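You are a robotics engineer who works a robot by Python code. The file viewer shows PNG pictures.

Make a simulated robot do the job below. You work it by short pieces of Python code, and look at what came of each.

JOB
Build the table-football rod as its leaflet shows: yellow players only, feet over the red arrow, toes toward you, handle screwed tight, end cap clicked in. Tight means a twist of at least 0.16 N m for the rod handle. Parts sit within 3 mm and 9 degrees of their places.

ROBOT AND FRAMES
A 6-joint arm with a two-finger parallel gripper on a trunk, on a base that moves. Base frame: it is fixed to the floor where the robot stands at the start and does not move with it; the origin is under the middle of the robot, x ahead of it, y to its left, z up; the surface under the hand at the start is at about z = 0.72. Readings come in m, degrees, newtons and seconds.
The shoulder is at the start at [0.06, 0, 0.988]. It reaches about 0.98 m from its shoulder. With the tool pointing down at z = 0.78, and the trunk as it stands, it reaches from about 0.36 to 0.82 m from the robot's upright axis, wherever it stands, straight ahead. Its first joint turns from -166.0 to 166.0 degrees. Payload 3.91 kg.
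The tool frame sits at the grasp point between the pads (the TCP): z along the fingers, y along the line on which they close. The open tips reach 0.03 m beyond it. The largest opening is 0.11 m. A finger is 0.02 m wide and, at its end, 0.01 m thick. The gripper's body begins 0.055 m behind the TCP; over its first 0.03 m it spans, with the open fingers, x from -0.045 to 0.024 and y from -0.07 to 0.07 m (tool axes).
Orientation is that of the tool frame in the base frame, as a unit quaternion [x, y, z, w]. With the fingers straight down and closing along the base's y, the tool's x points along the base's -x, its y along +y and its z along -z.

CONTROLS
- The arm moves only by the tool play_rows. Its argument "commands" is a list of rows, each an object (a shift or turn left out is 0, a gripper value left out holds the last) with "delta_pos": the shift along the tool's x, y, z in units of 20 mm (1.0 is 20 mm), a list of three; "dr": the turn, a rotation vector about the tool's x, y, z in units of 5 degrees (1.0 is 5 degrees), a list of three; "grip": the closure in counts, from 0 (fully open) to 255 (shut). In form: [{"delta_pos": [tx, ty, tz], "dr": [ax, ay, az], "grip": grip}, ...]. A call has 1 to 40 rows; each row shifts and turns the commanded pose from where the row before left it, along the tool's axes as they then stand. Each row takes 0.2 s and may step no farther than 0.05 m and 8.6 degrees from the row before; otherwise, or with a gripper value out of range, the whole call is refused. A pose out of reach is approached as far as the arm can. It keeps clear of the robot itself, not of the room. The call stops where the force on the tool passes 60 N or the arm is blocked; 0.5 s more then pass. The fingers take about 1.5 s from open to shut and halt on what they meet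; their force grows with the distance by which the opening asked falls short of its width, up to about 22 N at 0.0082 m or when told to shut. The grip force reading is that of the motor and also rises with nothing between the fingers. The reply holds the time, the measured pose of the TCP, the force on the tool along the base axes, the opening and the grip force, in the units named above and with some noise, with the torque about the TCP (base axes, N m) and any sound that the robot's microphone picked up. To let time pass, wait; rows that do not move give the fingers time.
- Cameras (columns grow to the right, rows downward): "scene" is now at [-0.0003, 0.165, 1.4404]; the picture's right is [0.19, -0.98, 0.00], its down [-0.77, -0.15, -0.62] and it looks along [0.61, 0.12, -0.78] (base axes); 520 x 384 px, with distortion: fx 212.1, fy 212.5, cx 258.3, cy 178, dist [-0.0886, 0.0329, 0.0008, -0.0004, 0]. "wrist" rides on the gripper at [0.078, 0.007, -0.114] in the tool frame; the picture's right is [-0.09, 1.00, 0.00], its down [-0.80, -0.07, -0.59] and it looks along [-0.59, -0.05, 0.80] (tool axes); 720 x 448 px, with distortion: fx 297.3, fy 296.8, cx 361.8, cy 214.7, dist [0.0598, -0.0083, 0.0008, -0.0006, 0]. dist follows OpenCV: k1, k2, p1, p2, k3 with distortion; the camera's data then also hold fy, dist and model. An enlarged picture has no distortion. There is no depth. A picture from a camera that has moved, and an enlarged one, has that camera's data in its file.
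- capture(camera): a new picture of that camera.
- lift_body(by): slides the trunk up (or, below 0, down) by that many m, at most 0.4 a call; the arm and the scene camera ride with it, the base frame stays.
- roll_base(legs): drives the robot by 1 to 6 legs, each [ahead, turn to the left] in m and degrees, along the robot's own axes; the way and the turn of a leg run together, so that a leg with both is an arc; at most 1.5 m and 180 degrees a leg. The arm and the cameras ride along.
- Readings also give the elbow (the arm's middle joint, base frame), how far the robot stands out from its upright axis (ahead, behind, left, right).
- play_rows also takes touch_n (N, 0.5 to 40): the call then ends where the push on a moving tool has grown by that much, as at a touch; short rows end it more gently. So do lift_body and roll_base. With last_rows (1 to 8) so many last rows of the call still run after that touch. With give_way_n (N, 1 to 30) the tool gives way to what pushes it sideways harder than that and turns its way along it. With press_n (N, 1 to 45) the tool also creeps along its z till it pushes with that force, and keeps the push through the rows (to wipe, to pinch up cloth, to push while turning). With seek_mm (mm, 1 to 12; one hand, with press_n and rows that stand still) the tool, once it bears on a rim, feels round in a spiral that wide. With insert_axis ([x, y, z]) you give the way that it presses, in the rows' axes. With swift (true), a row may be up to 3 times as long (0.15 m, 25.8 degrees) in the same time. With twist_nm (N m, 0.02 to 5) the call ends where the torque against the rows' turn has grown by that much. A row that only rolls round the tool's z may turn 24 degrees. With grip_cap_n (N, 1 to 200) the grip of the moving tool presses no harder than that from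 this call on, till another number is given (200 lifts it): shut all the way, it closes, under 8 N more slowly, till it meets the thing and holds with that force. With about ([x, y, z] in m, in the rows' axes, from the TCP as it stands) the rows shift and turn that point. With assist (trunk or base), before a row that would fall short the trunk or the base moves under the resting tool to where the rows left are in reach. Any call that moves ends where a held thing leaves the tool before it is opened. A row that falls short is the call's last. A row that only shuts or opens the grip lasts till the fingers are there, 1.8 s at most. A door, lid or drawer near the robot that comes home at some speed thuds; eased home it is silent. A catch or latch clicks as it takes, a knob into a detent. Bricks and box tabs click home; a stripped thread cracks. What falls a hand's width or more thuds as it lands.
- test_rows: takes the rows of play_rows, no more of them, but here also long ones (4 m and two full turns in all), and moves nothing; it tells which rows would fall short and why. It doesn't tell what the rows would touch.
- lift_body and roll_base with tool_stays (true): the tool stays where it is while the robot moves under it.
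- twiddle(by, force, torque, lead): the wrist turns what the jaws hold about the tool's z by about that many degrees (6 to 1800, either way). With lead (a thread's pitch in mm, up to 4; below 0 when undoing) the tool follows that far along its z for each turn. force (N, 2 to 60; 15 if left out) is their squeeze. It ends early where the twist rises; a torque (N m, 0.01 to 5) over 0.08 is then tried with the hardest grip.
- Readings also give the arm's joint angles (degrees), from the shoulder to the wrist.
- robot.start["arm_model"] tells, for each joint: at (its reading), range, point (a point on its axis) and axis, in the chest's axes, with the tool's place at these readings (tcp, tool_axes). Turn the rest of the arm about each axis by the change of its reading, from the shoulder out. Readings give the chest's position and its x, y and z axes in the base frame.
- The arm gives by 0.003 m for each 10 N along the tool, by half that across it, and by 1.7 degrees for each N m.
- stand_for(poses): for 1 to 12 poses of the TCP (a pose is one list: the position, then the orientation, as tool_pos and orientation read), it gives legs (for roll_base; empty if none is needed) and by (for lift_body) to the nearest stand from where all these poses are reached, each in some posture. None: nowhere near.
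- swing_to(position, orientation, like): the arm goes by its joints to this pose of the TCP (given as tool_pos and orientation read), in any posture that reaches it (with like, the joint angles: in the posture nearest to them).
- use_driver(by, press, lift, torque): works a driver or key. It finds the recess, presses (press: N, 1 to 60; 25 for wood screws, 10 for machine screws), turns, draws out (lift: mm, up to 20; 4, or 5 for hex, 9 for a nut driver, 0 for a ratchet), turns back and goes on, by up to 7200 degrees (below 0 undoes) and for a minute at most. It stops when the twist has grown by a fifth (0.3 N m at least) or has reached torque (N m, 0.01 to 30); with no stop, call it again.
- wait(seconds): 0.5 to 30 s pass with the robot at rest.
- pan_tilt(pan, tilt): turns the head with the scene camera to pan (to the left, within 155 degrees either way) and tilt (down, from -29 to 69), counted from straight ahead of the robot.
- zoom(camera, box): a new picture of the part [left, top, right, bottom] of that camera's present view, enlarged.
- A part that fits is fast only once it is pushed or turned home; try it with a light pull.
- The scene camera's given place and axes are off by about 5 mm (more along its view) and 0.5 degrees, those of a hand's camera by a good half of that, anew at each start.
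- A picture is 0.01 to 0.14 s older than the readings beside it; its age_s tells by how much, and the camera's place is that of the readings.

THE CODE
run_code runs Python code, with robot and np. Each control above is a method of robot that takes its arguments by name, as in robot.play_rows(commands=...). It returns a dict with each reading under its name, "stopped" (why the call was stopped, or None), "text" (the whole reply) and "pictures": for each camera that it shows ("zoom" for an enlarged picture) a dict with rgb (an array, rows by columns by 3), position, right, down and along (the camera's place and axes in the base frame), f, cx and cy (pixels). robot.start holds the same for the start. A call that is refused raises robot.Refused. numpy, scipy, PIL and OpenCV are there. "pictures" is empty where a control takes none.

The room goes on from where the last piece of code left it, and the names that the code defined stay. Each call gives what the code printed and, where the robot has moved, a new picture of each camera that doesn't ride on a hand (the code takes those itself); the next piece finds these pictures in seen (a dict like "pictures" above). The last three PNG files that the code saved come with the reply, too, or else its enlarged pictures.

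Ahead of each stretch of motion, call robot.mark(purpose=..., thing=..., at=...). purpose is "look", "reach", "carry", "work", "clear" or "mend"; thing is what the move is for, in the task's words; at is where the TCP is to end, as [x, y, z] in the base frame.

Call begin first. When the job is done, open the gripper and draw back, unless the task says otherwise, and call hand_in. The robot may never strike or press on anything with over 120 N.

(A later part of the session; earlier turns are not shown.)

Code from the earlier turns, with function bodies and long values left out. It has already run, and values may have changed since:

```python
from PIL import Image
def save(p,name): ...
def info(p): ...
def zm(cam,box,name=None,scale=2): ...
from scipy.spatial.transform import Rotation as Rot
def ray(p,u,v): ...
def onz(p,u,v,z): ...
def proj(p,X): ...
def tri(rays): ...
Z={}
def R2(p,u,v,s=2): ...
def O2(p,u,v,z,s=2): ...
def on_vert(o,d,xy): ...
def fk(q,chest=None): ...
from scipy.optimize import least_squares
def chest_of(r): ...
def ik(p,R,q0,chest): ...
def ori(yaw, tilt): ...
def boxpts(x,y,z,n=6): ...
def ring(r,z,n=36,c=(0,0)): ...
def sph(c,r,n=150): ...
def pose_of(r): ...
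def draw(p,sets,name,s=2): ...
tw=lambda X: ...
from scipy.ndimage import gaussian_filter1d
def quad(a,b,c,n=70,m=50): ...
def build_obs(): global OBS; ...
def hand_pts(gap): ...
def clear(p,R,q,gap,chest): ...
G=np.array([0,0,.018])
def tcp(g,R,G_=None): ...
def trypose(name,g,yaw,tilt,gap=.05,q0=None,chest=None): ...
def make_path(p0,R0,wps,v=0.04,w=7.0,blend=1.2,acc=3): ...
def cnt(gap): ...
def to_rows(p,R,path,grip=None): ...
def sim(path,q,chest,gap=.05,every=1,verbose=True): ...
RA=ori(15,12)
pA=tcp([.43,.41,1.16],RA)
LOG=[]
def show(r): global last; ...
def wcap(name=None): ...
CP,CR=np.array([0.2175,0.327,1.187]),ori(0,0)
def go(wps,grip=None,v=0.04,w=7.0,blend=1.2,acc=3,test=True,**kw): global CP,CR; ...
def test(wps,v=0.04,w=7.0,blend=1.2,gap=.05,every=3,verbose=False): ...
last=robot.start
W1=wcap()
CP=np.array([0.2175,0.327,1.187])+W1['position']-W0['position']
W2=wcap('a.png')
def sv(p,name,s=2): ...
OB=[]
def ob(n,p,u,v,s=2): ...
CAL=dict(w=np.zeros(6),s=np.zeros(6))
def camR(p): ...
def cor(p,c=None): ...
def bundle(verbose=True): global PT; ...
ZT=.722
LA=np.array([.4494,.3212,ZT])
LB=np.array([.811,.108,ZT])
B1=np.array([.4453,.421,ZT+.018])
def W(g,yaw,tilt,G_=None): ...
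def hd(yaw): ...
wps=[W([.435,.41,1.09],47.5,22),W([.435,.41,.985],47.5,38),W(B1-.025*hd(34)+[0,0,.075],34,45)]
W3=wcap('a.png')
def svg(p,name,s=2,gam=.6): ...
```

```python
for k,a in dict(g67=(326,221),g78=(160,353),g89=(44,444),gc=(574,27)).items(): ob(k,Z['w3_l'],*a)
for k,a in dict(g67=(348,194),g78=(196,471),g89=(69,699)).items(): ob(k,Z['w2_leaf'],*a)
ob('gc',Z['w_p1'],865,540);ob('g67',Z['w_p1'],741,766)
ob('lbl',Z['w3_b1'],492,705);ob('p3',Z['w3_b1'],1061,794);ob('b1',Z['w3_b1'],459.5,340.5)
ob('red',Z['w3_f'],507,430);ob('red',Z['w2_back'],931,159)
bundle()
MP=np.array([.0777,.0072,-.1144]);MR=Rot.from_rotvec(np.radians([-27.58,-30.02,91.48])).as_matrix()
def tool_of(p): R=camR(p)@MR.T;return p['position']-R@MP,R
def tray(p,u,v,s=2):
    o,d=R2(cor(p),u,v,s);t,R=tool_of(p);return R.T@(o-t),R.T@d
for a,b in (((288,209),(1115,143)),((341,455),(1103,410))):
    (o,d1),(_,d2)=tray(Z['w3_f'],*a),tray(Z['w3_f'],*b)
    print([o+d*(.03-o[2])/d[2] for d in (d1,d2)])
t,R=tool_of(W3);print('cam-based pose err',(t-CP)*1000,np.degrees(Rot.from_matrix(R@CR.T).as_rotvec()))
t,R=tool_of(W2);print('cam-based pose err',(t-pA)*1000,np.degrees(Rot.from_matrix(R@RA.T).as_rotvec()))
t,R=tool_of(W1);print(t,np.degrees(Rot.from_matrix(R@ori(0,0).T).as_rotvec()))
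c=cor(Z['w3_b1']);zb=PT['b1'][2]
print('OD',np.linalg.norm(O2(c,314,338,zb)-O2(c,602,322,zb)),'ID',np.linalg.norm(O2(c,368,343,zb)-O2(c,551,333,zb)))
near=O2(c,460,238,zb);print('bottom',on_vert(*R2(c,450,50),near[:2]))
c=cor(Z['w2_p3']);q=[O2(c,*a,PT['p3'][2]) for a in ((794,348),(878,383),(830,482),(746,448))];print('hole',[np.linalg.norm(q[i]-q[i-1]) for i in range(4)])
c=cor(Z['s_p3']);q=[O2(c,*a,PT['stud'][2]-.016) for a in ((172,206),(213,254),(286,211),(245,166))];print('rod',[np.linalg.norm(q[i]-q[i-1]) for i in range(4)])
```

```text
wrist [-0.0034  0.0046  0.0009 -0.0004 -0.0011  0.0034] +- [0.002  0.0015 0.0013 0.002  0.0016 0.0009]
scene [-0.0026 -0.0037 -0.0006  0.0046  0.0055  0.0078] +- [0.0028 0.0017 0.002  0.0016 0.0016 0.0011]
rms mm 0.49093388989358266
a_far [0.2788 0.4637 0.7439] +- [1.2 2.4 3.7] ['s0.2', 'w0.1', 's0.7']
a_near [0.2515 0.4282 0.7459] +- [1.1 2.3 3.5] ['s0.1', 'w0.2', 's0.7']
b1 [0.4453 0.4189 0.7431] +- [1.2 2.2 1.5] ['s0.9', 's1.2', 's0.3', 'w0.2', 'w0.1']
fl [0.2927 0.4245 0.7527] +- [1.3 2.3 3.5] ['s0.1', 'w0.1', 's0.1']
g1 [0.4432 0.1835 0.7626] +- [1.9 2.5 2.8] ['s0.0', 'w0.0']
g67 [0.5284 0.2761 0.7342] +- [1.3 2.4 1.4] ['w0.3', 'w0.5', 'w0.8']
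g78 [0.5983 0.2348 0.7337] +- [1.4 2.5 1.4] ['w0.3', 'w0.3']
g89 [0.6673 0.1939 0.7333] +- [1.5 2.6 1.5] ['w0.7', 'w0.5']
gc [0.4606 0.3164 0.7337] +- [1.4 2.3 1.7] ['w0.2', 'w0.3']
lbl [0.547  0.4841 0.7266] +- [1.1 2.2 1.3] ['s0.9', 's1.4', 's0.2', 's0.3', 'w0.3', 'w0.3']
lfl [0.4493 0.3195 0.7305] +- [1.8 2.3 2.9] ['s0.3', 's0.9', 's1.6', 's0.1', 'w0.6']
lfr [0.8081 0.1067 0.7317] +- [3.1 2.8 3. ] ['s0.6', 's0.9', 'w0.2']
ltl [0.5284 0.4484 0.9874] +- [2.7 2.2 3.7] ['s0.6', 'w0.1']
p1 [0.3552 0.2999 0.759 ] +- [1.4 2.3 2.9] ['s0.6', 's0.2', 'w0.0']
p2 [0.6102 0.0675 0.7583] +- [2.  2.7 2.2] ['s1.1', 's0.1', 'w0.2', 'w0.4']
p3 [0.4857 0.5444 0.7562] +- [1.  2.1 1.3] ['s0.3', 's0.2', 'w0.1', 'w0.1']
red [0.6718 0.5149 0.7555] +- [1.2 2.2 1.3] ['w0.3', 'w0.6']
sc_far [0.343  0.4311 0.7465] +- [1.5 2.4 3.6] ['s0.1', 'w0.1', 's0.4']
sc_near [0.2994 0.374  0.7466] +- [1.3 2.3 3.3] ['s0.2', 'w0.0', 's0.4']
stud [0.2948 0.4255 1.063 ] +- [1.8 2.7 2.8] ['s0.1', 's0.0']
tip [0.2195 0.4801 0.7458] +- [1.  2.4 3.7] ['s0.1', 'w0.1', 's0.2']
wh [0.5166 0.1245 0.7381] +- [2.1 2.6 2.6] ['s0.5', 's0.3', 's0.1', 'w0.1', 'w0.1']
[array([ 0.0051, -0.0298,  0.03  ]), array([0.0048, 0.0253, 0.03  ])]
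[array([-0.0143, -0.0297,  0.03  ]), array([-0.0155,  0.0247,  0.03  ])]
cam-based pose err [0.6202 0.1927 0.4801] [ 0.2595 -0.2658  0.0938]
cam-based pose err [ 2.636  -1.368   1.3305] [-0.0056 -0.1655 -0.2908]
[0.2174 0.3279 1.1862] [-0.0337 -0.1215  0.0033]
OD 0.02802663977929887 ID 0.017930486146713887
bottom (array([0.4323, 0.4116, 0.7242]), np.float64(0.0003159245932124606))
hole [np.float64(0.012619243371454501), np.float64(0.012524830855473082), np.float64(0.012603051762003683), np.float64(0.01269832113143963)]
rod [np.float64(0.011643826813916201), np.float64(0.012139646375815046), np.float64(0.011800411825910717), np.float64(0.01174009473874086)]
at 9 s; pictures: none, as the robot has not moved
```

```python
FT=[camR(Z['w3_f']).T@R2(Z['w3_f'],*a)[1] for a in ((288,209),(1115,143),(341,455),(1103,410))]
def pkey(p): return tuple(np.round(p['position'],4))
POSE={}
def bundle(verbose=True,sp=.0006,sr=.0012,only=None):
    global PT,POSE
    names=sorted({o[0] for o in OB if sum(x[0]==o[0] for x in OB)>1});obs=[o for o in OB if o[0] in names]
    keys=list(dict.fromkeys(pkey(o[2]) for o in obs));nk=len(keys)
    X0=[tri([ray(o[2],o[3],o[4]) for o in obs if o[0]==n])[0] for n in names]
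    I=np.array([names.index(o[0]) for o in obs]);K=np.array([o[1]=='s' for o in obs],int);J=np.array([keys.index(pkey(o[2])) for o in obs])
    O=np.array([o[2]['position'] for o in obs]);M=np.array([camR(o[2]) for o in obs]);D=np.array([camR(o[2]).T@ray(*o[2:])[1] for o in obs]);F=np.array([o[2]['f'] for o in obs])
    def f(x,raw=False):
        c=x[:12].reshape(2,6)[K]+x[12:12+6*nk].reshape(-1,6)[J];X=x[12+6*nk:].reshape(-1,3)
        v=X[I]-(O+np.einsum('nij,nj->ni',M,c[:,:3]));dd=np.einsum('nij,nj->ni',M,Rot.from_rotvec(c[:,3:]).apply(D));e=np.cross(v,dd)
        if raw: return e
        e=e/np.hypot(.00012,np.linalg.norm(v,axis=1)*.6/F)[:,None]
        o=MP+MR@x[:3];T=np.array([o+d*(.03-o[2])/d[2] for d in Rot.from_rotvec(x[3:6]).apply(FT)@MR.T])
        return np.r_[e.ravel(),x[:3]/.003,x[3:6]/.005,x[6:9]/.006,x[9:12]/.009,(x[12:12+6*nk].reshape(-1,6)/[sp,sp,sp,sr,sr,sr]).ravel(),T.mean(0)[:2]/[.0006,.0003]]
    s=least_squares(f,np.r_[np.zeros(12+6*nk),np.ravel(X0)],x_scale=.001)
    CAL['w']=s.x[:6];CAL['s']=s.x[6:12];PT=dict(zip(names,s.x[12+6*nk:].reshape(-1,3)));POSE=dict(zip(keys,s.x[12:12+6*nk].reshape(-1,6)))
    sd=np.sqrt(np.diag(np.linalg.inv(s.jac.T@s.jac)));e=np.linalg.norm(f(s.x,True),axis=1)
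    print('wrist',CAL['w'],'+-',sd[:6]);print('scene',CAL['s']);print('rms mm',np.sqrt((e**2).mean())*1000,'cost',2*s.cost,'dof',2*len(obs)-3*len(names))
    if verbose:
        if only is None:
            for k in keys: print('pose',np.array(k),(POSE[k]*1000).round(1))
        for i,n in enumerate(names):
            if only is None or n in only: print(n,PT[n],'+-',(sd[12+6*nk+3*i:15+6*nk+3*i]*1000).round(1),[o[1]+'%.1f'%(ee*1000) for o,ee in zip(obs,e) if o[0]==n])
bundle()
for a,b in (((288,209),(1115,143)),((341,455),(1103,410))):
    (o,d1),(_,d2)=tray(Z['w3_f'],*a),tray(Z['w3_f'],*b)
    print([o+d*(.03-o[2])/d[2] for d in (d1,d2)])
```

```text
wrist [-0.0012  0.      0.0009 -0.0023 -0.0011 -0.0012] +- [0.0005 0.0008 0.0017 0.0023 0.0026 0.0027]
scene [-0.001   0.0027 -0.0018  0.0083  0.0026  0.0054]
rms mm 0.43632494806548117 cost 38.12971777332631 dof 74
pose [-0.0003  0.165   1.4404] [-0.  -0.   0.1  0.2 -0.1 -0.1]
pose [0.1395 0.3345 1.3012] [-0.4  0.1  0.1  0.1 -1.   0.6]
pose [-0.0001  0.1651  1.6104] [-0.   0.1 -0.1 -0.   0.1  0.2]
pose [0.3304 0.3893 1.2744] [ 0.3  0.3  0.3 -0.6  1.3 -0.3]
pose [0.298  0.3298 0.8533] [ 0.2 -0.  -0.4  0.2 -0.3 -0.4]
a_far [0.2767 0.4649 0.7377] +- [1.7 1.5 3.7] ['s0.2', 'w0.1', 's0.7']
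a_near [0.2495 0.4293 0.7392] +- [1.7 1.3 3.6] ['s0.1', 'w0.1', 's0.5']
b1 [0.4432 0.42   0.7393] +- [1.5 1.  1.2] ['s0.9', 's1.0', 's0.2', 'w0.2', 'w0.1']
fl [0.2908 0.4257 0.7464] +- [1.7 1.3 3.5] ['s0.1', 'w0.1', 's0.2']
g1 [0.4429 0.1836 0.7572] +- [2.2 1.3 2.8] ['s0.0', 'w0.0']
g67 [0.5277 0.2773 0.7301] +- [1.6 1.3 1.3] ['w0.2', 'w0.3', 'w0.5']
g78 [0.5981 0.2361 0.7302] +- [1.7 1.5 1.4] ['w0.0', 'w0.0']
g89 [0.6673 0.1954 0.7303] +- [1.8 1.8 1.6] ['w0.2', 'w0.1']
gc [0.459  0.3176 0.73  ] +- [1.8 1.1 1.4] ['w0.0', 'w0.0']
lbl [0.5458 0.4859 0.7225] +- [1.4 1.1 1.2] ['s1.0', 's1.5', 's0.3', 's0.2', 'w0.2', 'w0.1']
lfl [0.4482 0.3203 0.7255] +- [2.1 1.2 2.7] ['s0.3', 's0.9', 's1.7', 's0.2', 'w0.6']
lfr [0.8108 0.1078 0.7269] +- [3.3 2.1 3.1] ['s0.4', 's0.8', 'w0.3']
ltl [0.5288 0.4514 0.9804] +- [3.1 1.2 4.4] ['s0.1', 'w0.0']
p1 [0.3542 0.3004 0.7527] +- [1.8 1.1 2.9] ['s0.6', 's0.2', 'w0.0']
p2 [0.6116 0.0673 0.7532] +- [2.4 1.7 2.3] ['s0.4', 's0.3', 'w0.0', 'w0.2']
p3 [0.484  0.5463 0.7517] +- [1.3 1.  1.1] ['s0.3', 's0.3', 'w0.0', 'w0.1']
red [0.6707 0.517  0.7518] +- [1.5 1.4 1.3] ['w0.1', 'w0.1']
sc_far [0.3412 0.4323 0.7408] +- [1.9 1.3 3.4] ['s0.0', 'w0.1', 's0.2']
sc_near [0.2978 0.3749 0.7401] +- [1.8 1.1 3.3] ['s0.2', 'w0.0', 's0.3']
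stud [0.2909 0.4253 1.0601] +- [2.3 1.9 2.9] ['s0.2', 's0.1']
tip [0.2171 0.4814 0.7391] +- [1.6 1.6 3.8] ['s0.1', 'w0.0', 's0.3']
wh [0.5164 0.1246 0.7338] +- [2.3 1.5 2.5] ['s0.4', 's0.3', 's0.2', 'w0.1', 'w0.1']
[array([ 0.0095, -0.0269,  0.03  ]), array([0.0095, 0.0272, 0.03  ])]
[array([-0.0096, -0.0268,  0.03  ]), array([-0.0106,  0.0267,  0.03  ])]
at 9 s; pictures: none, as the robot has not moved
```

```python
ZT=.7205;ROD=np.array([.2908,.4256]);build_obs()
def here(name=None):
    global WP,TP,TR
    WP=wcap(name);TP,TR=tool_of(WP)
    print('cam-based err mm',((TP-CP)*1000).round(2),'deg',np.degrees(Rot.from_matrix(TR@CR.T).as_rotvec()).round(2),'G',TP+TR@G)
    return WP
B1=np.array([.4432,.42,ZT+.019])
r=go([W(B1-.004*hd(34)+[0,0,.025],34,45),W(B1,34,45)],v=.02)
W4=here()
Z['w4']=zm('wrist',[275,120,455,232]);svg(Z['w4'],'a.png')
```

```text
{'stopped': None, 'time_s': 10.5, 'tool_pos': [0.4329, 0.4129, 0.751], 'orientation': [-0.271, 0.882, 0.114, 0.368], 'contact_force': [0.2, 0.2, -0.7], 'moment': [-0.02, 0.03, 0.01], 'finger_gap': 0.0514, 'finger_force': 0.0, 'joint angles': [-52.7, 69.0, 0.0, 112.3, 18.1, -46.5, 0.6], 'chest position': [-0.0001, -0.0002, 1.1561]} {"joints allow a turn about the tool's z of": [170.0, -170.0]}
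rows 6 err mm [ 0.3  0.  -1.2] deg [ 0.26 -0.22  0.2 ]
cam-based err mm [ 0.38  1.49 -1.44] deg [ 0.26 -0.26  0.18] G [0.4436 0.4216 0.7381]
at 10 s; pictures: scene, a.png
```

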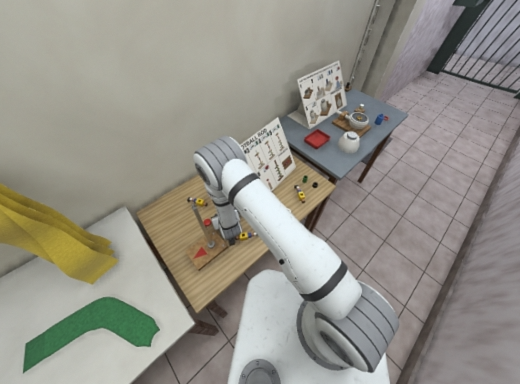

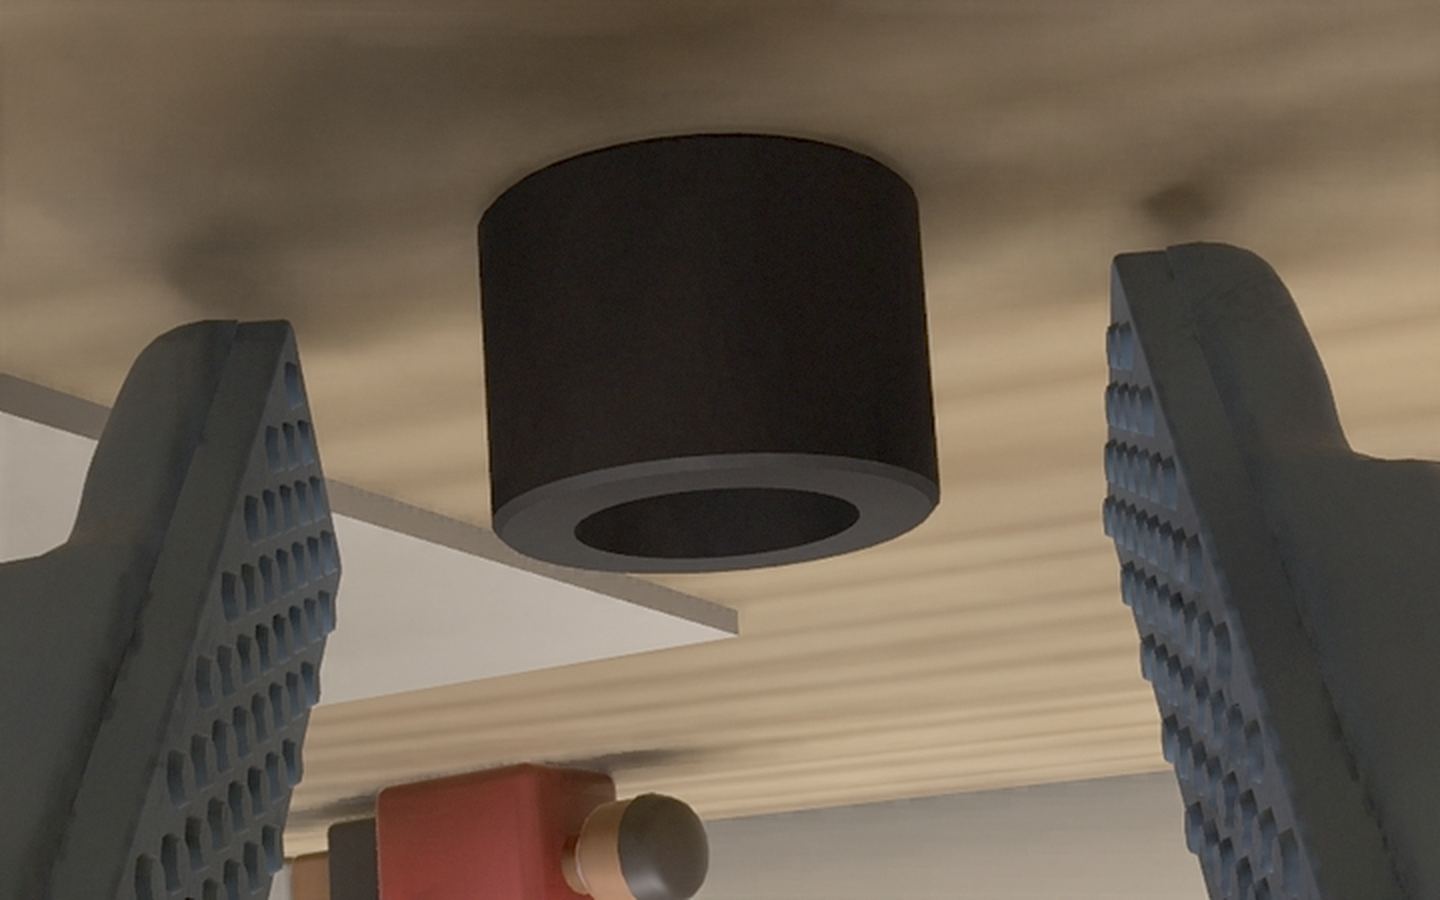

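```python
ob('b1',Z['w4'],717,523);ob('lbl',Z['w4'],738,633)
def grip(g,**kw):
    r=robot.play_rows(commands=[dict(grip=g)],**kw);show(r);return r
grip(255)
W5=here()
Z['w5']=zm('wrist',[275,120,455,232]);svg(Z['w5'],'a.png')
```

```text
{'stopped': None, 'time_s': 11.2, 'tool_pos': [0.4333, 0.4133, 0.7511], 'orientation': [-0.271, 0.883, 0.113, 0.367], 'contact_force': [-0.4, 0.1, 0.2], 'moment': [-0.02, 0.06, 0.01], 'finger_gap': 0.0265, 'finger_force': 22.1, 'joint angles': [-52.7, 69.0, 0.0, 112.2, 18.1, -46.4, 0.6], 'chest position': [-0.0001, -0.0002, 1.1561]} {'mean force': [0.12, 0.27, 0.08], "joints allow a turn about the tool's z of": [170.0, -170.0]}
cam-based err mm [ 0.77  2.   -1.29] deg [ 0.26 -0.24  0.18] G [0.444  0.4221 0.7383]
at 11 s; pictures: scene, a.png
```

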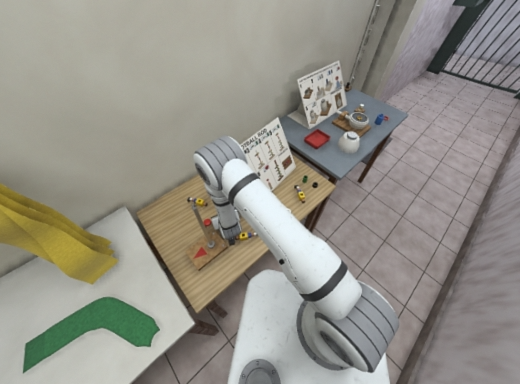

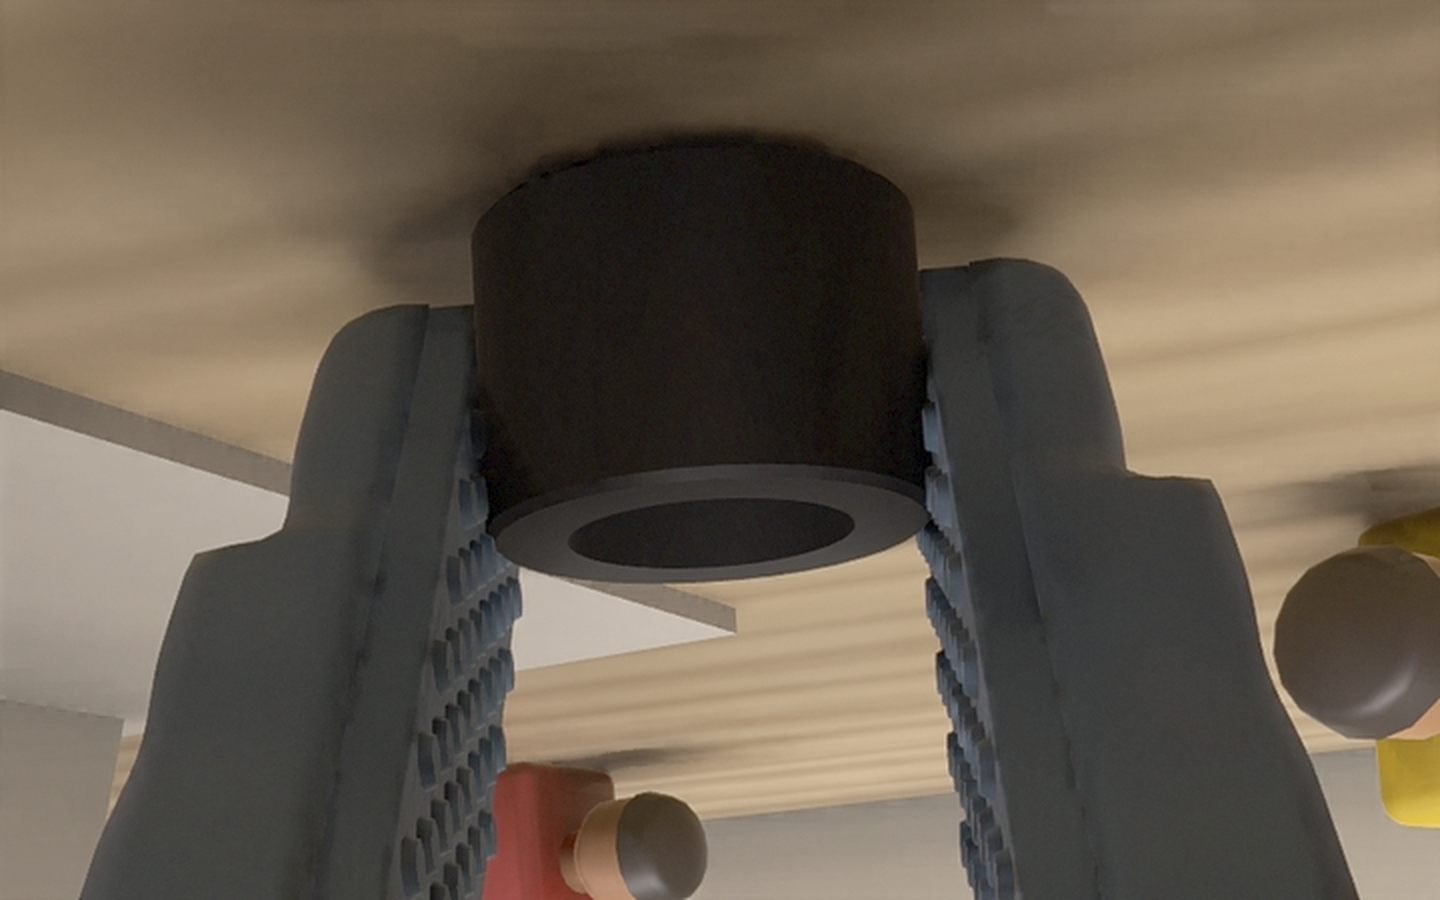

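```python
_hp=hand_pts
HELD=np.zeros((0,3))
def hand_pts(gap): return np.vstack([_hp(gap),HELD])
def held_cyl(r,z0,z1,tilt=45,G_=None):
    R=ori(0,tilt);return np.vstack([ring(rr,z,16) for z in np.linspace(z0,z1,4) for rr in (r,r/2)])@R+(G if G_ is None else G_)
HELD=held_cyl(.014,-.018,.002)
wps=[W(B1+[-.012,-.003,.1],34,45),W([.40,.415,1.03],45,45),W([.35,.42,1.112],51,45),W([*ROD,1.10],53,45),W([*ROD,1.087],53,45)]
test(wps,gap=.027,verbose=True,every=2)
```

```text
0 [0.431 0.413 0.765] [-53.  67.   0. 114.  19. -46.   0.] 0.0 {'leaf': 0.025, 'rod': 0.027, 'tab': 0.014}
2 [0.423 0.411 0.829] [-54.  57.   0. 120.  20. -43.  -1.] 0.0 {'leaf': 0.035, 'rod': 0.022, 'tab': 0.077}
4 [0.412 0.409 0.905] [-54.  45.   0. 127.  19. -37.  -4.] 0.0 {'leaf': 0.046, 'rod': 0.018, 'tab': 0.154}
6 [0.401 0.407 0.981] [-53.  33.   0. 131.  17. -29.  -7.] 0.0 {'leaf': 0.081, 'rod': 0.018, 'tab': 0.23}
8 [0.382 0.407 1.055] [-54.  21.   0. 133.  17. -20. -10.] 0.0 {'leaf': 0.126, 'rod': 0.017, 'tab': 0.304}
10 [0.34  0.41  1.113] [-58.  11.   0. 135.  27. -12. -21.] 0.0 {'leaf': 0.189, 'rod': 0.039, 'tab': 0.362}
12 [0.291 0.415 1.106] [-64.   9.   0. 138.  34. -15. -25.] 0.0 {'leaf': 0.226, 'rod': 0.006, 'tab': 0.355}
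13 [0.283 0.415 1.1  ] [-66.  10.   0. 139.  34. -16. -24.] 0.0 {'leaf': 0.23, 'rod': 0.002, 'tab': 0.348}
rows 14 min clear {'leaf': 0.025, 'rod': 0.002, 'tab': 0.014} max joint step 7.2 ik err 0.0 end q [-66.  10.   0. 139.  34. -16. -24.]
every row is in reach
at 11 s; pictures: scene
```

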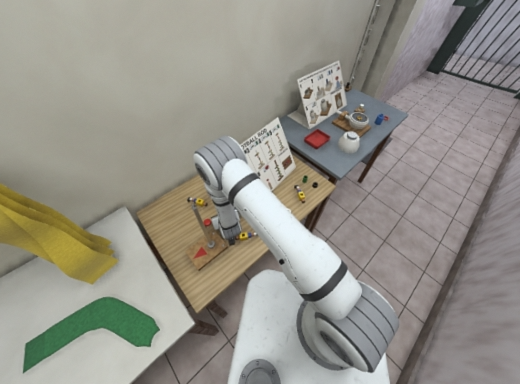

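```python
robot.mark(purpose='carry',thing='first black bumper',at=W([*ROD,.765],53,45)[0].tolist())
wps=[W(B1+[-.006,-.001,.1],34,45),W([.415,.415,1.03],45,45),W([.36,.42,1.116],51,45),W([*ROD,1.106],53,45),W([*ROD,1.090],53,45)]
r=go(wps,v=.035)
W6=here('b.png')
Z['w6']=zm('wrist',[265,70,465,195]);svg(Z['w6'],'a.png')
```

```text
{'stopped': None, 'time_s': 14.9, 'tool_pos': [0.2831, 0.4135, 1.1018], 'orientation': [-0.41, 0.827, 0.171, 0.344], 'contact_force': [0.0, 0.7, -0.3], 'moment': [-0.03, -0.03, 0.0], 'finger_gap': 0.0262, 'finger_force': 22.5, 'joint angles': [-65.6, 10.0, 0.0, 139.3, 33.7, -16.4, -23.5], 'chest position': [-0.0002, -0.0003, 1.1561]} {"joints allow a turn about the tool's z of": [190.0, -150.0]}
rows 16 err mm [-0.  -1.9 -0.9] deg [ 0.18 -0.08 -0.24]
cam-based err mm [ 0.56 -0.31 -0.58] deg [ 0.33 -0.13 -0.24] G [0.2914 0.4253 1.0895]
at 15 s; pictures: scene, b.png, a.png
```

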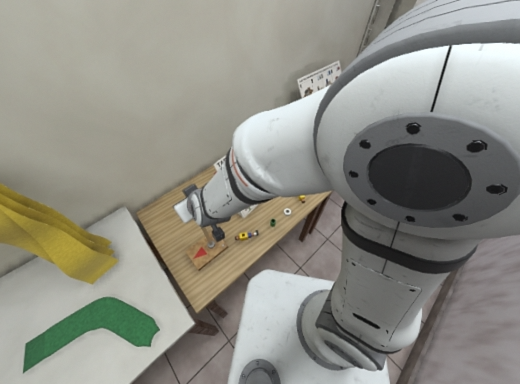

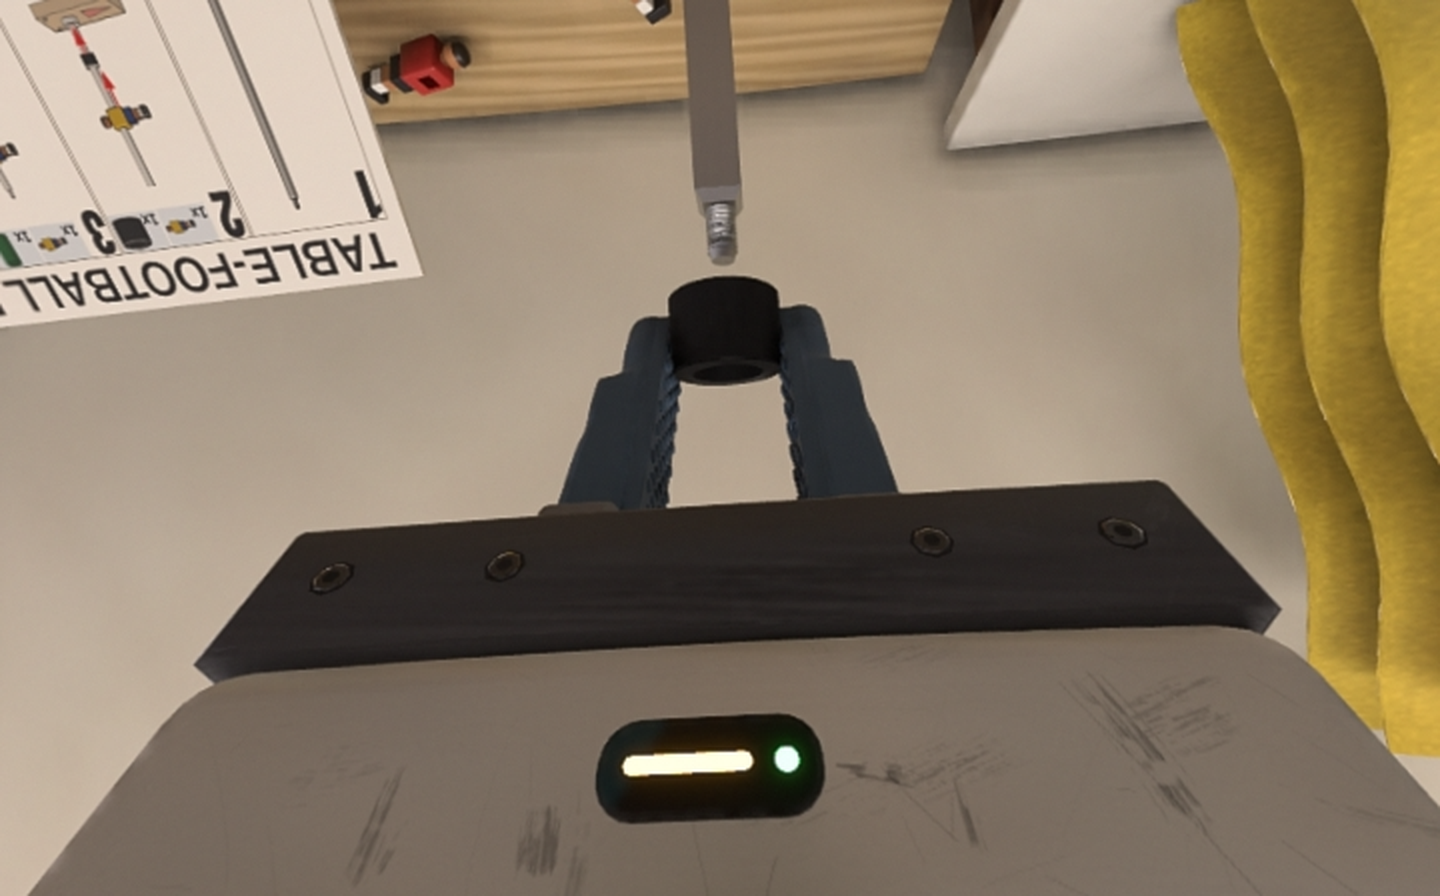

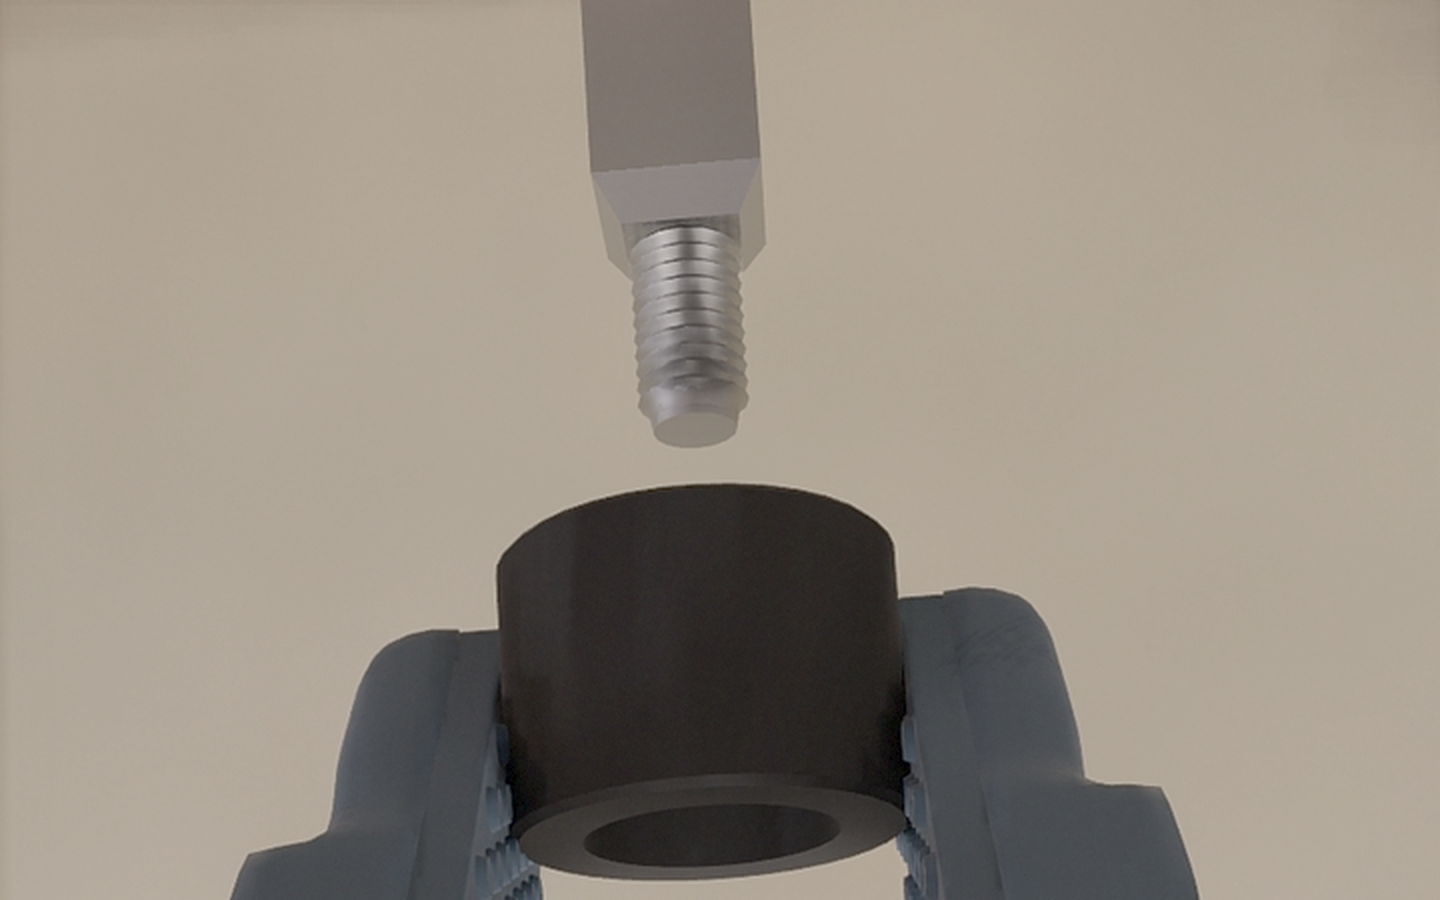

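```python
from scipy.ndimage import map_coordinates, gaussian_filter
def edge_line(p,a,b,s=2,hw=4,n=25):
    # refine a straight edge between two points given in the enlarged picture; returns refined ends (same scale)
    im=p['rgb'].astype(float);a=(np.array(a,float)+.5)/s-.5;b=(np.array(b,float)+.5)/s-.5
    t=(b-a)/np.linalg.norm(b-a);nn=np.array([-t[1],t[0]]);ks=np.arange(-hw,hw+.01,.25);ts=np.linspace(0,1,n);off=[]
    for q in ts:
        P=a+q*(b-a)+ks[:,None]*nn
        pr=np.stack([map_coordinates(im[...,c],[P[:,1],P[:,0]],order=1,mode='nearest') for c in range(3)],1)
        g=np.linalg.norm(gaussian_filter1d(pr,3,axis=0,order=1,mode='nearest'),axis=1);i=g.argmax();m=(np.abs(ks-ks[i])<=1.5);wt=np.maximum(g[m]-.4*g[i],0)
        off.append((ks[m]*wt).sum()/wt.sum())
    off=np.array(off);s_=least_squares(lambda c:c[0]+c[1]*ts-off,[np.median(off),0],loss='soft_l1',f_scale=.2).x
    return (a+nn*s_[0]+.5)*s-.5,(b+nn*(s_[0]+s_[1])+.5)*s-.5
def azim(p,a,b):
    c=cor(p);A,B=edge_line(p,a,b);d=[R2(c,*x)[1] for x in (A,B,(A+B)/2)];an=[np.arctan2(x[1],x[0]) for x in d]
    nrm=np.cross(d[0],d[1]);nrm/=np.linalg.norm(nrm)
    return an[2],np.degrees(np.arcsin(nrm[2]))
def cyl_axis(p,L,Rr,D):
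    (a,ta),(b,tb)=azim(p,*L),azim(p,*Rr);da=(b-a+np.pi)%(2*np.pi)-np.pi;m=a+da/2;dist=D/2/np.sin(abs(da)/2)
    xy=cor(p)['position'][:2]+dist*np.array([np.cos(m),np.sin(m)]);print('cyl',xy,'dist',round(dist,4),'az',round(np.degrees(m),3),'edge lean',round(ta,2),round(tb,2));return xy
def box_axis(p,L,Rr,yaw,x0,x1,hw):
    # upright box: from x0 to x1 along yaw, +-hw across; silhouette edges L,R -> place of its origin
    (a,ta),(b,tb)=azim(p,*L),azim(p,*Rr);o=cor(p)['position'][:2];h=hd(yaw)[:2];l=hd(yaw+90)[:2]
    C=np.array([x*h+y*l for x in (x0,x1) for y in (-hw,hw)]);da=(b-a+np.pi)%(2*np.pi)-np.pi;m=a+da/2
    def f(x):
        v=x+C-o;an=(np.arctan2(v[:,1],v[:,0])-m+np.pi)%(2*np.pi)-np.pi;return [an.min()+abs(da)/2,an.max()-abs(da)/2]
    xy=least_squares(f,o+.15*np.array([np.cos(m),np.sin(m)]),xtol=1e-12,ftol=1e-14,gtol=1e-14).x;v=xy-o
    print('box',xy,'dist',round(np.linalg.norm(v),4),'az',round(np.degrees(np.arctan2(v[1],v[0])),3),'edge lean',round(ta,2),round(tb,2));return xy
a=cyl_axis(Z['w6'],((497,578),(499,622)),((895,550),(898,592)),.028)
b=box_axis(Z['w6'],((581,5),(591,165)),((750,5),(760,150)),53,-.006,.006,.006)
print('offset fwd,left mm',(b-a)@hd(53)[:2]*1000,(b-a)@hd(143)[:2]*1000)
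print('on table',cyl_axis(Z['w4'],((479,240),(492,490)),((919,215),(938,480)),.028))
ob('stud',Z['w6'],695,430)
Z['w6l']=zm('wrist',[70,8,270,150]);svg(Z['w6l'],'a.png',gam=1)
bundle(only=['stud','b1','fl'])
c=cor(Z['w6']);print(on_vert(*R2(c,695,430),b),on_vert(*R2(c,675,165),b-.006*hd(53)[:2]),on_vert(*R2(c,712,835),a),on_vert(*R2(c,690,486),a-.014*hd(53)[:2]))
```

```text
cyl [0.2897 0.4234] dist 0.1455 az 50.51 edge lean -0.01 -0.2
box [0.2899 0.4248] dist 0.1467 az 50.801 edge lean -0.16 -0.14
offset fwd,left mm 1.253868796799987 0.6925923476196737
cyl [0.4415 0.4208] dist 0.1458 az 32.074 edge lean -0.07 -0.13
on table [0.4415 0.4208]
wrist [-0.0014  0.0002  0.0005 -0.0013 -0.0004 -0.0004] +- [0.0005 0.0007 0.0014 0.0022 0.0024 0.0025]
scene [-0.0005  0.0019 -0.0022  0.0069  0.0015  0.0059]
rms mm 0.4330606242271124 cost 41.86302541297335 dof 80
b1 [0.4424 0.4204 0.7395] +- [1.3 0.9 0.9] ['s0.9', 's1.1', 's0.2', 'w0.2', 'w0.1', 'w0.0']
fl [0.2901 0.4261 0.7467] +- [1.4 1.1 3.3] ['s0.1', 'w0.1', 's0.2']
stud [0.2901 0.4249 1.0614] +- [1.5 1.7 1.4] ['s0.2', 's0.1', 'w0.0']
(array([0.29  , 0.4247, 1.0616]), np.float64(7.615583730172866e-05)) (array([0.2863, 0.42  , 1.0446]), np.float64(3.2690084972104824e-06)) (array([0.2897, 0.4233, 1.0918]), np.float64(4.132274923000492e-05)) (array([0.2808, 0.4126, 1.0722]), np.float64(0.0006339621929246686))
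at 15 s; pictures: a.png
```

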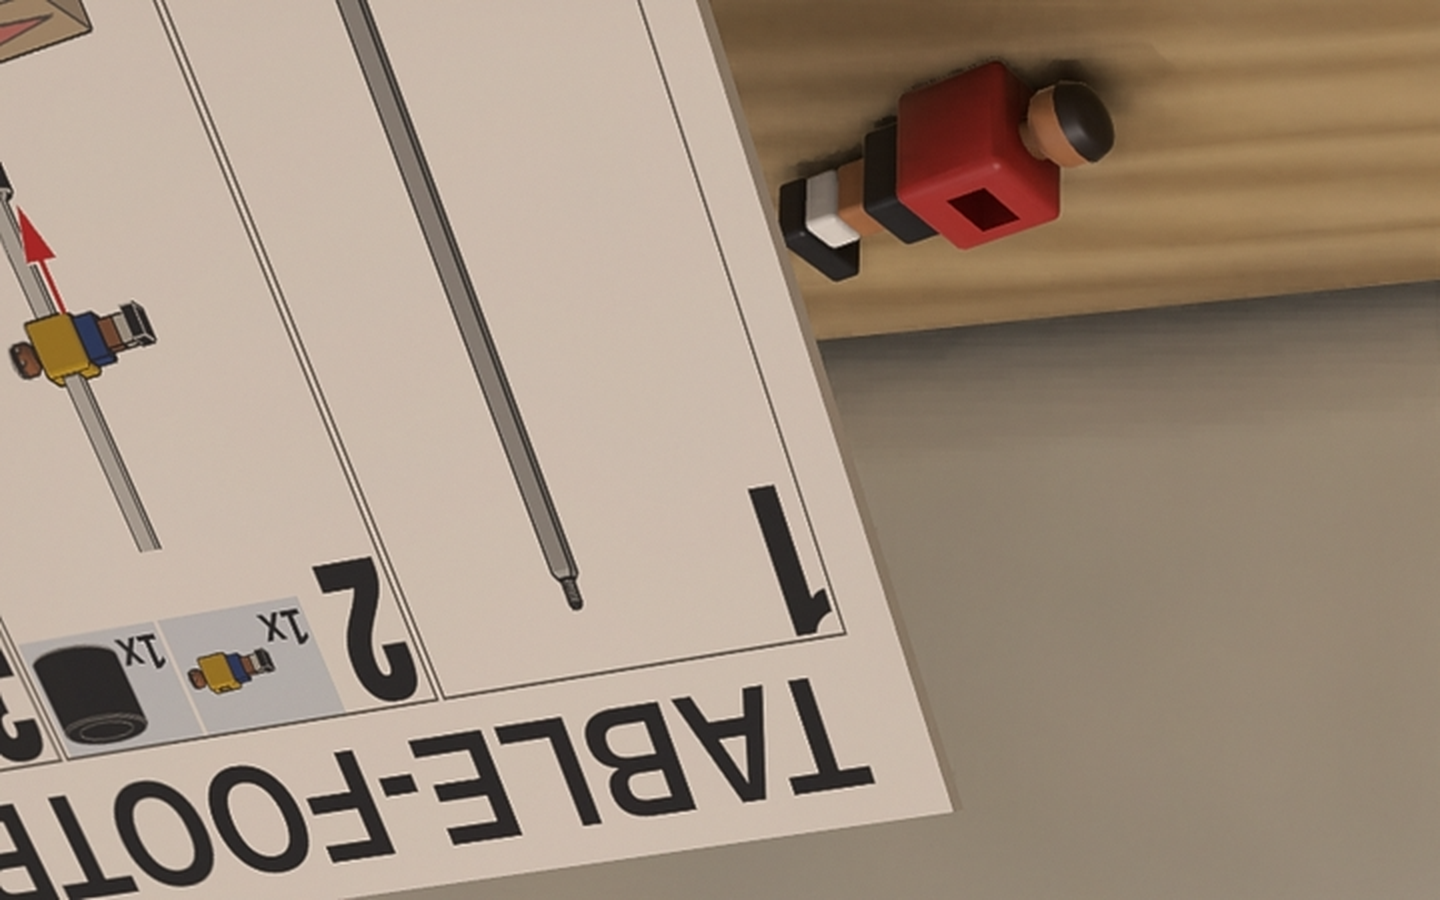

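```python
ob('red',Z['w6l'],983,210);ob('ltl',Z['w6l'],953,811);ob('gtl',Z['w6l'],845,633);ob('gt12',Z['w6l'],441,698);ob('gtl',Z['w2_back'],753,75);ob('gt12',Z['w2_back'],485,355)
RODTOP=1.0616;ROD=np.array([.29,.4249]);build_obs()
d=np.r_[b-a,0]
r=go([(CP+d+[0,0,-.01],CR),(CP+d+[0,0,-.05],CR)],v=.006,acc=1,touch_n=4)
W7=here()
Z['w7']=zm('wrist',[235,85,495,247]);svg(Z['w7'],'a.png')
```

```text
{'stopped': None, 'time_s': 17.2, 'tool_pos': [0.2839, 0.4169, 1.0539], 'orientation': [-0.41, 0.827, 0.17, 0.344], 'contact_force': [1.0, 0.2, -0.6], 'moment': [-0.02, -0.04, -0.03], 'finger_gap': 0.0262, 'finger_force': 21.9, 'joint angles': [-65.8, 17.8, 0.0, 140.5, 22.7, -24.5, -11.6], 'chest position': [-0.0, -0.0001, 1.1561]} {"joints allow a turn about the tool's z of": [180.0, -160.0]}
rows 9 err mm [0.6 0.  1.2] deg [ 0.08 -0.13 -0.28]
cam-based err mm [0.41 1.71 0.21] deg [ 0.28 -0.18 -0.21] G [0.2915 0.4288 1.0403]
at 17 s; pictures: scene, a.png
```

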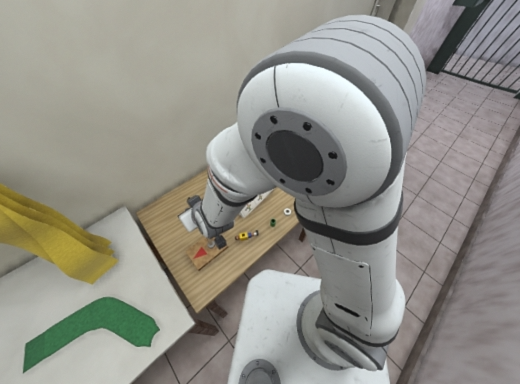

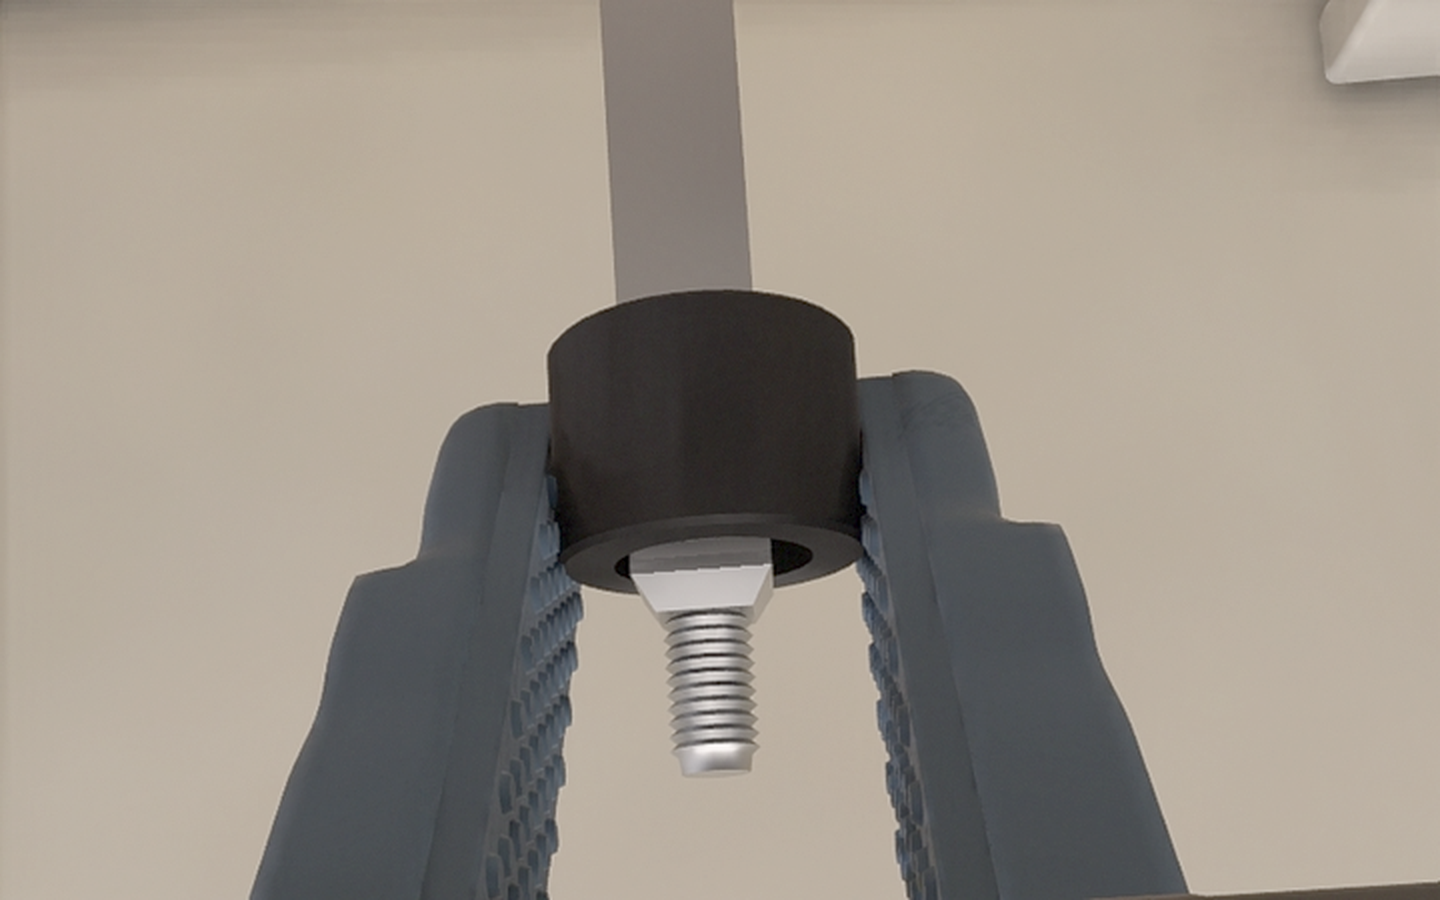

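```python
def off(b,a,yaw): print('offset fwd %.2f left %.2f mm'%((b-a)@hd(yaw)[:2]*1000,(b-a)@hd(yaw+90)[:2]*1000));return np.r_[b-a,0]
a=cyl_axis(Z['w7'],((547,362),(549,398)),((854,340),(856,374)),.028)
b=box_axis(Z['w7'],((600,5),(616,295)),((733,5),(751,283)),53,-.006,.006,.006)
d=off(b,a,53)
HELD=np.zeros((0,3))
test([(CP+[0,0,-.275],CR)],gap=.027)
```

```text
cyl [0.2896 0.4265] dist 0.1455 az 50.566 edge lean -0.08 -0.38
box [0.2902 0.4259] dist 0.1455 az 50.224 edge lean -0.14 -0.13
offset fwd -0.09 left -0.86 mm
rows 9 min clear {'leaf': 0.152, 'rod': 0.005, 'tab': 0.029} max joint step 7.0 ik err 0.0 end q [-66.  65.   0. 128.  11. -58.   3.]
every row is in reach
at 17 s; pictures: scene
```

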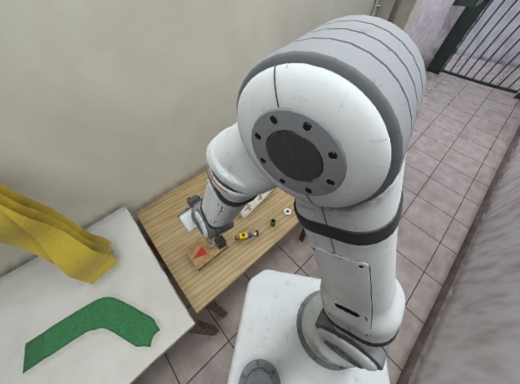

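```python
r=go([(CP+d+[0,0,-.01],CR),(CP+d+[0,0,-.10],CR)],v=.006,acc=1,touch_n=6)
W8=here('b.png')
Z['w8']=zm('wrist',[235,85,495,247]);svg(Z['w8'],'a.png')
a=cyl_axis(Z['w8'],((547,362),(549,398)),((854,340),(856,374)),.028)
```

```text
{'stopped': "stopped in row 4: the force on the tool changed by as much as was asked; the commanded pose now lies on the row's line, as far along as the tool got", 'time_s': 18.6, 'tool_pos': [0.2841, 0.4159, 1.0395], 'orientation': [-0.411, 0.827, 0.17, 0.344], 'contact_force': [0.1, -0.6, -0.2], 'moment': [-0.01, -0.05, 0.01], 'finger_gap': 0.0262, 'finger_force': 21.7, 'joint angles': [-65.5, 19.6, 0.0, 140.8, 20.6, -26.3, -9.5], 'chest position': [-0.0, -0.0001, 1.1561]} {"joints allow a turn about the tool's z of": [180.0, -160.0], 'stopped in row 4': "the force on the tool changed by as much as was asked; the commanded pose now lies on the row's line, as far along as the tool got"}
rows 17 err mm [ 0.1 -0.4 86.8] deg [ 0.05 -0.15 -0.19]
cam-based err mm [0.58 0.83 2.67] deg [ 0.15 -0.03 -0.15] G [0.2924 0.4269 1.0295]
cyl [0.2905 0.4246] dist 0.1455 az 50.423 edge lean -0.21 -0.33
at 19 s; pictures: scene, b.png, a.png
```

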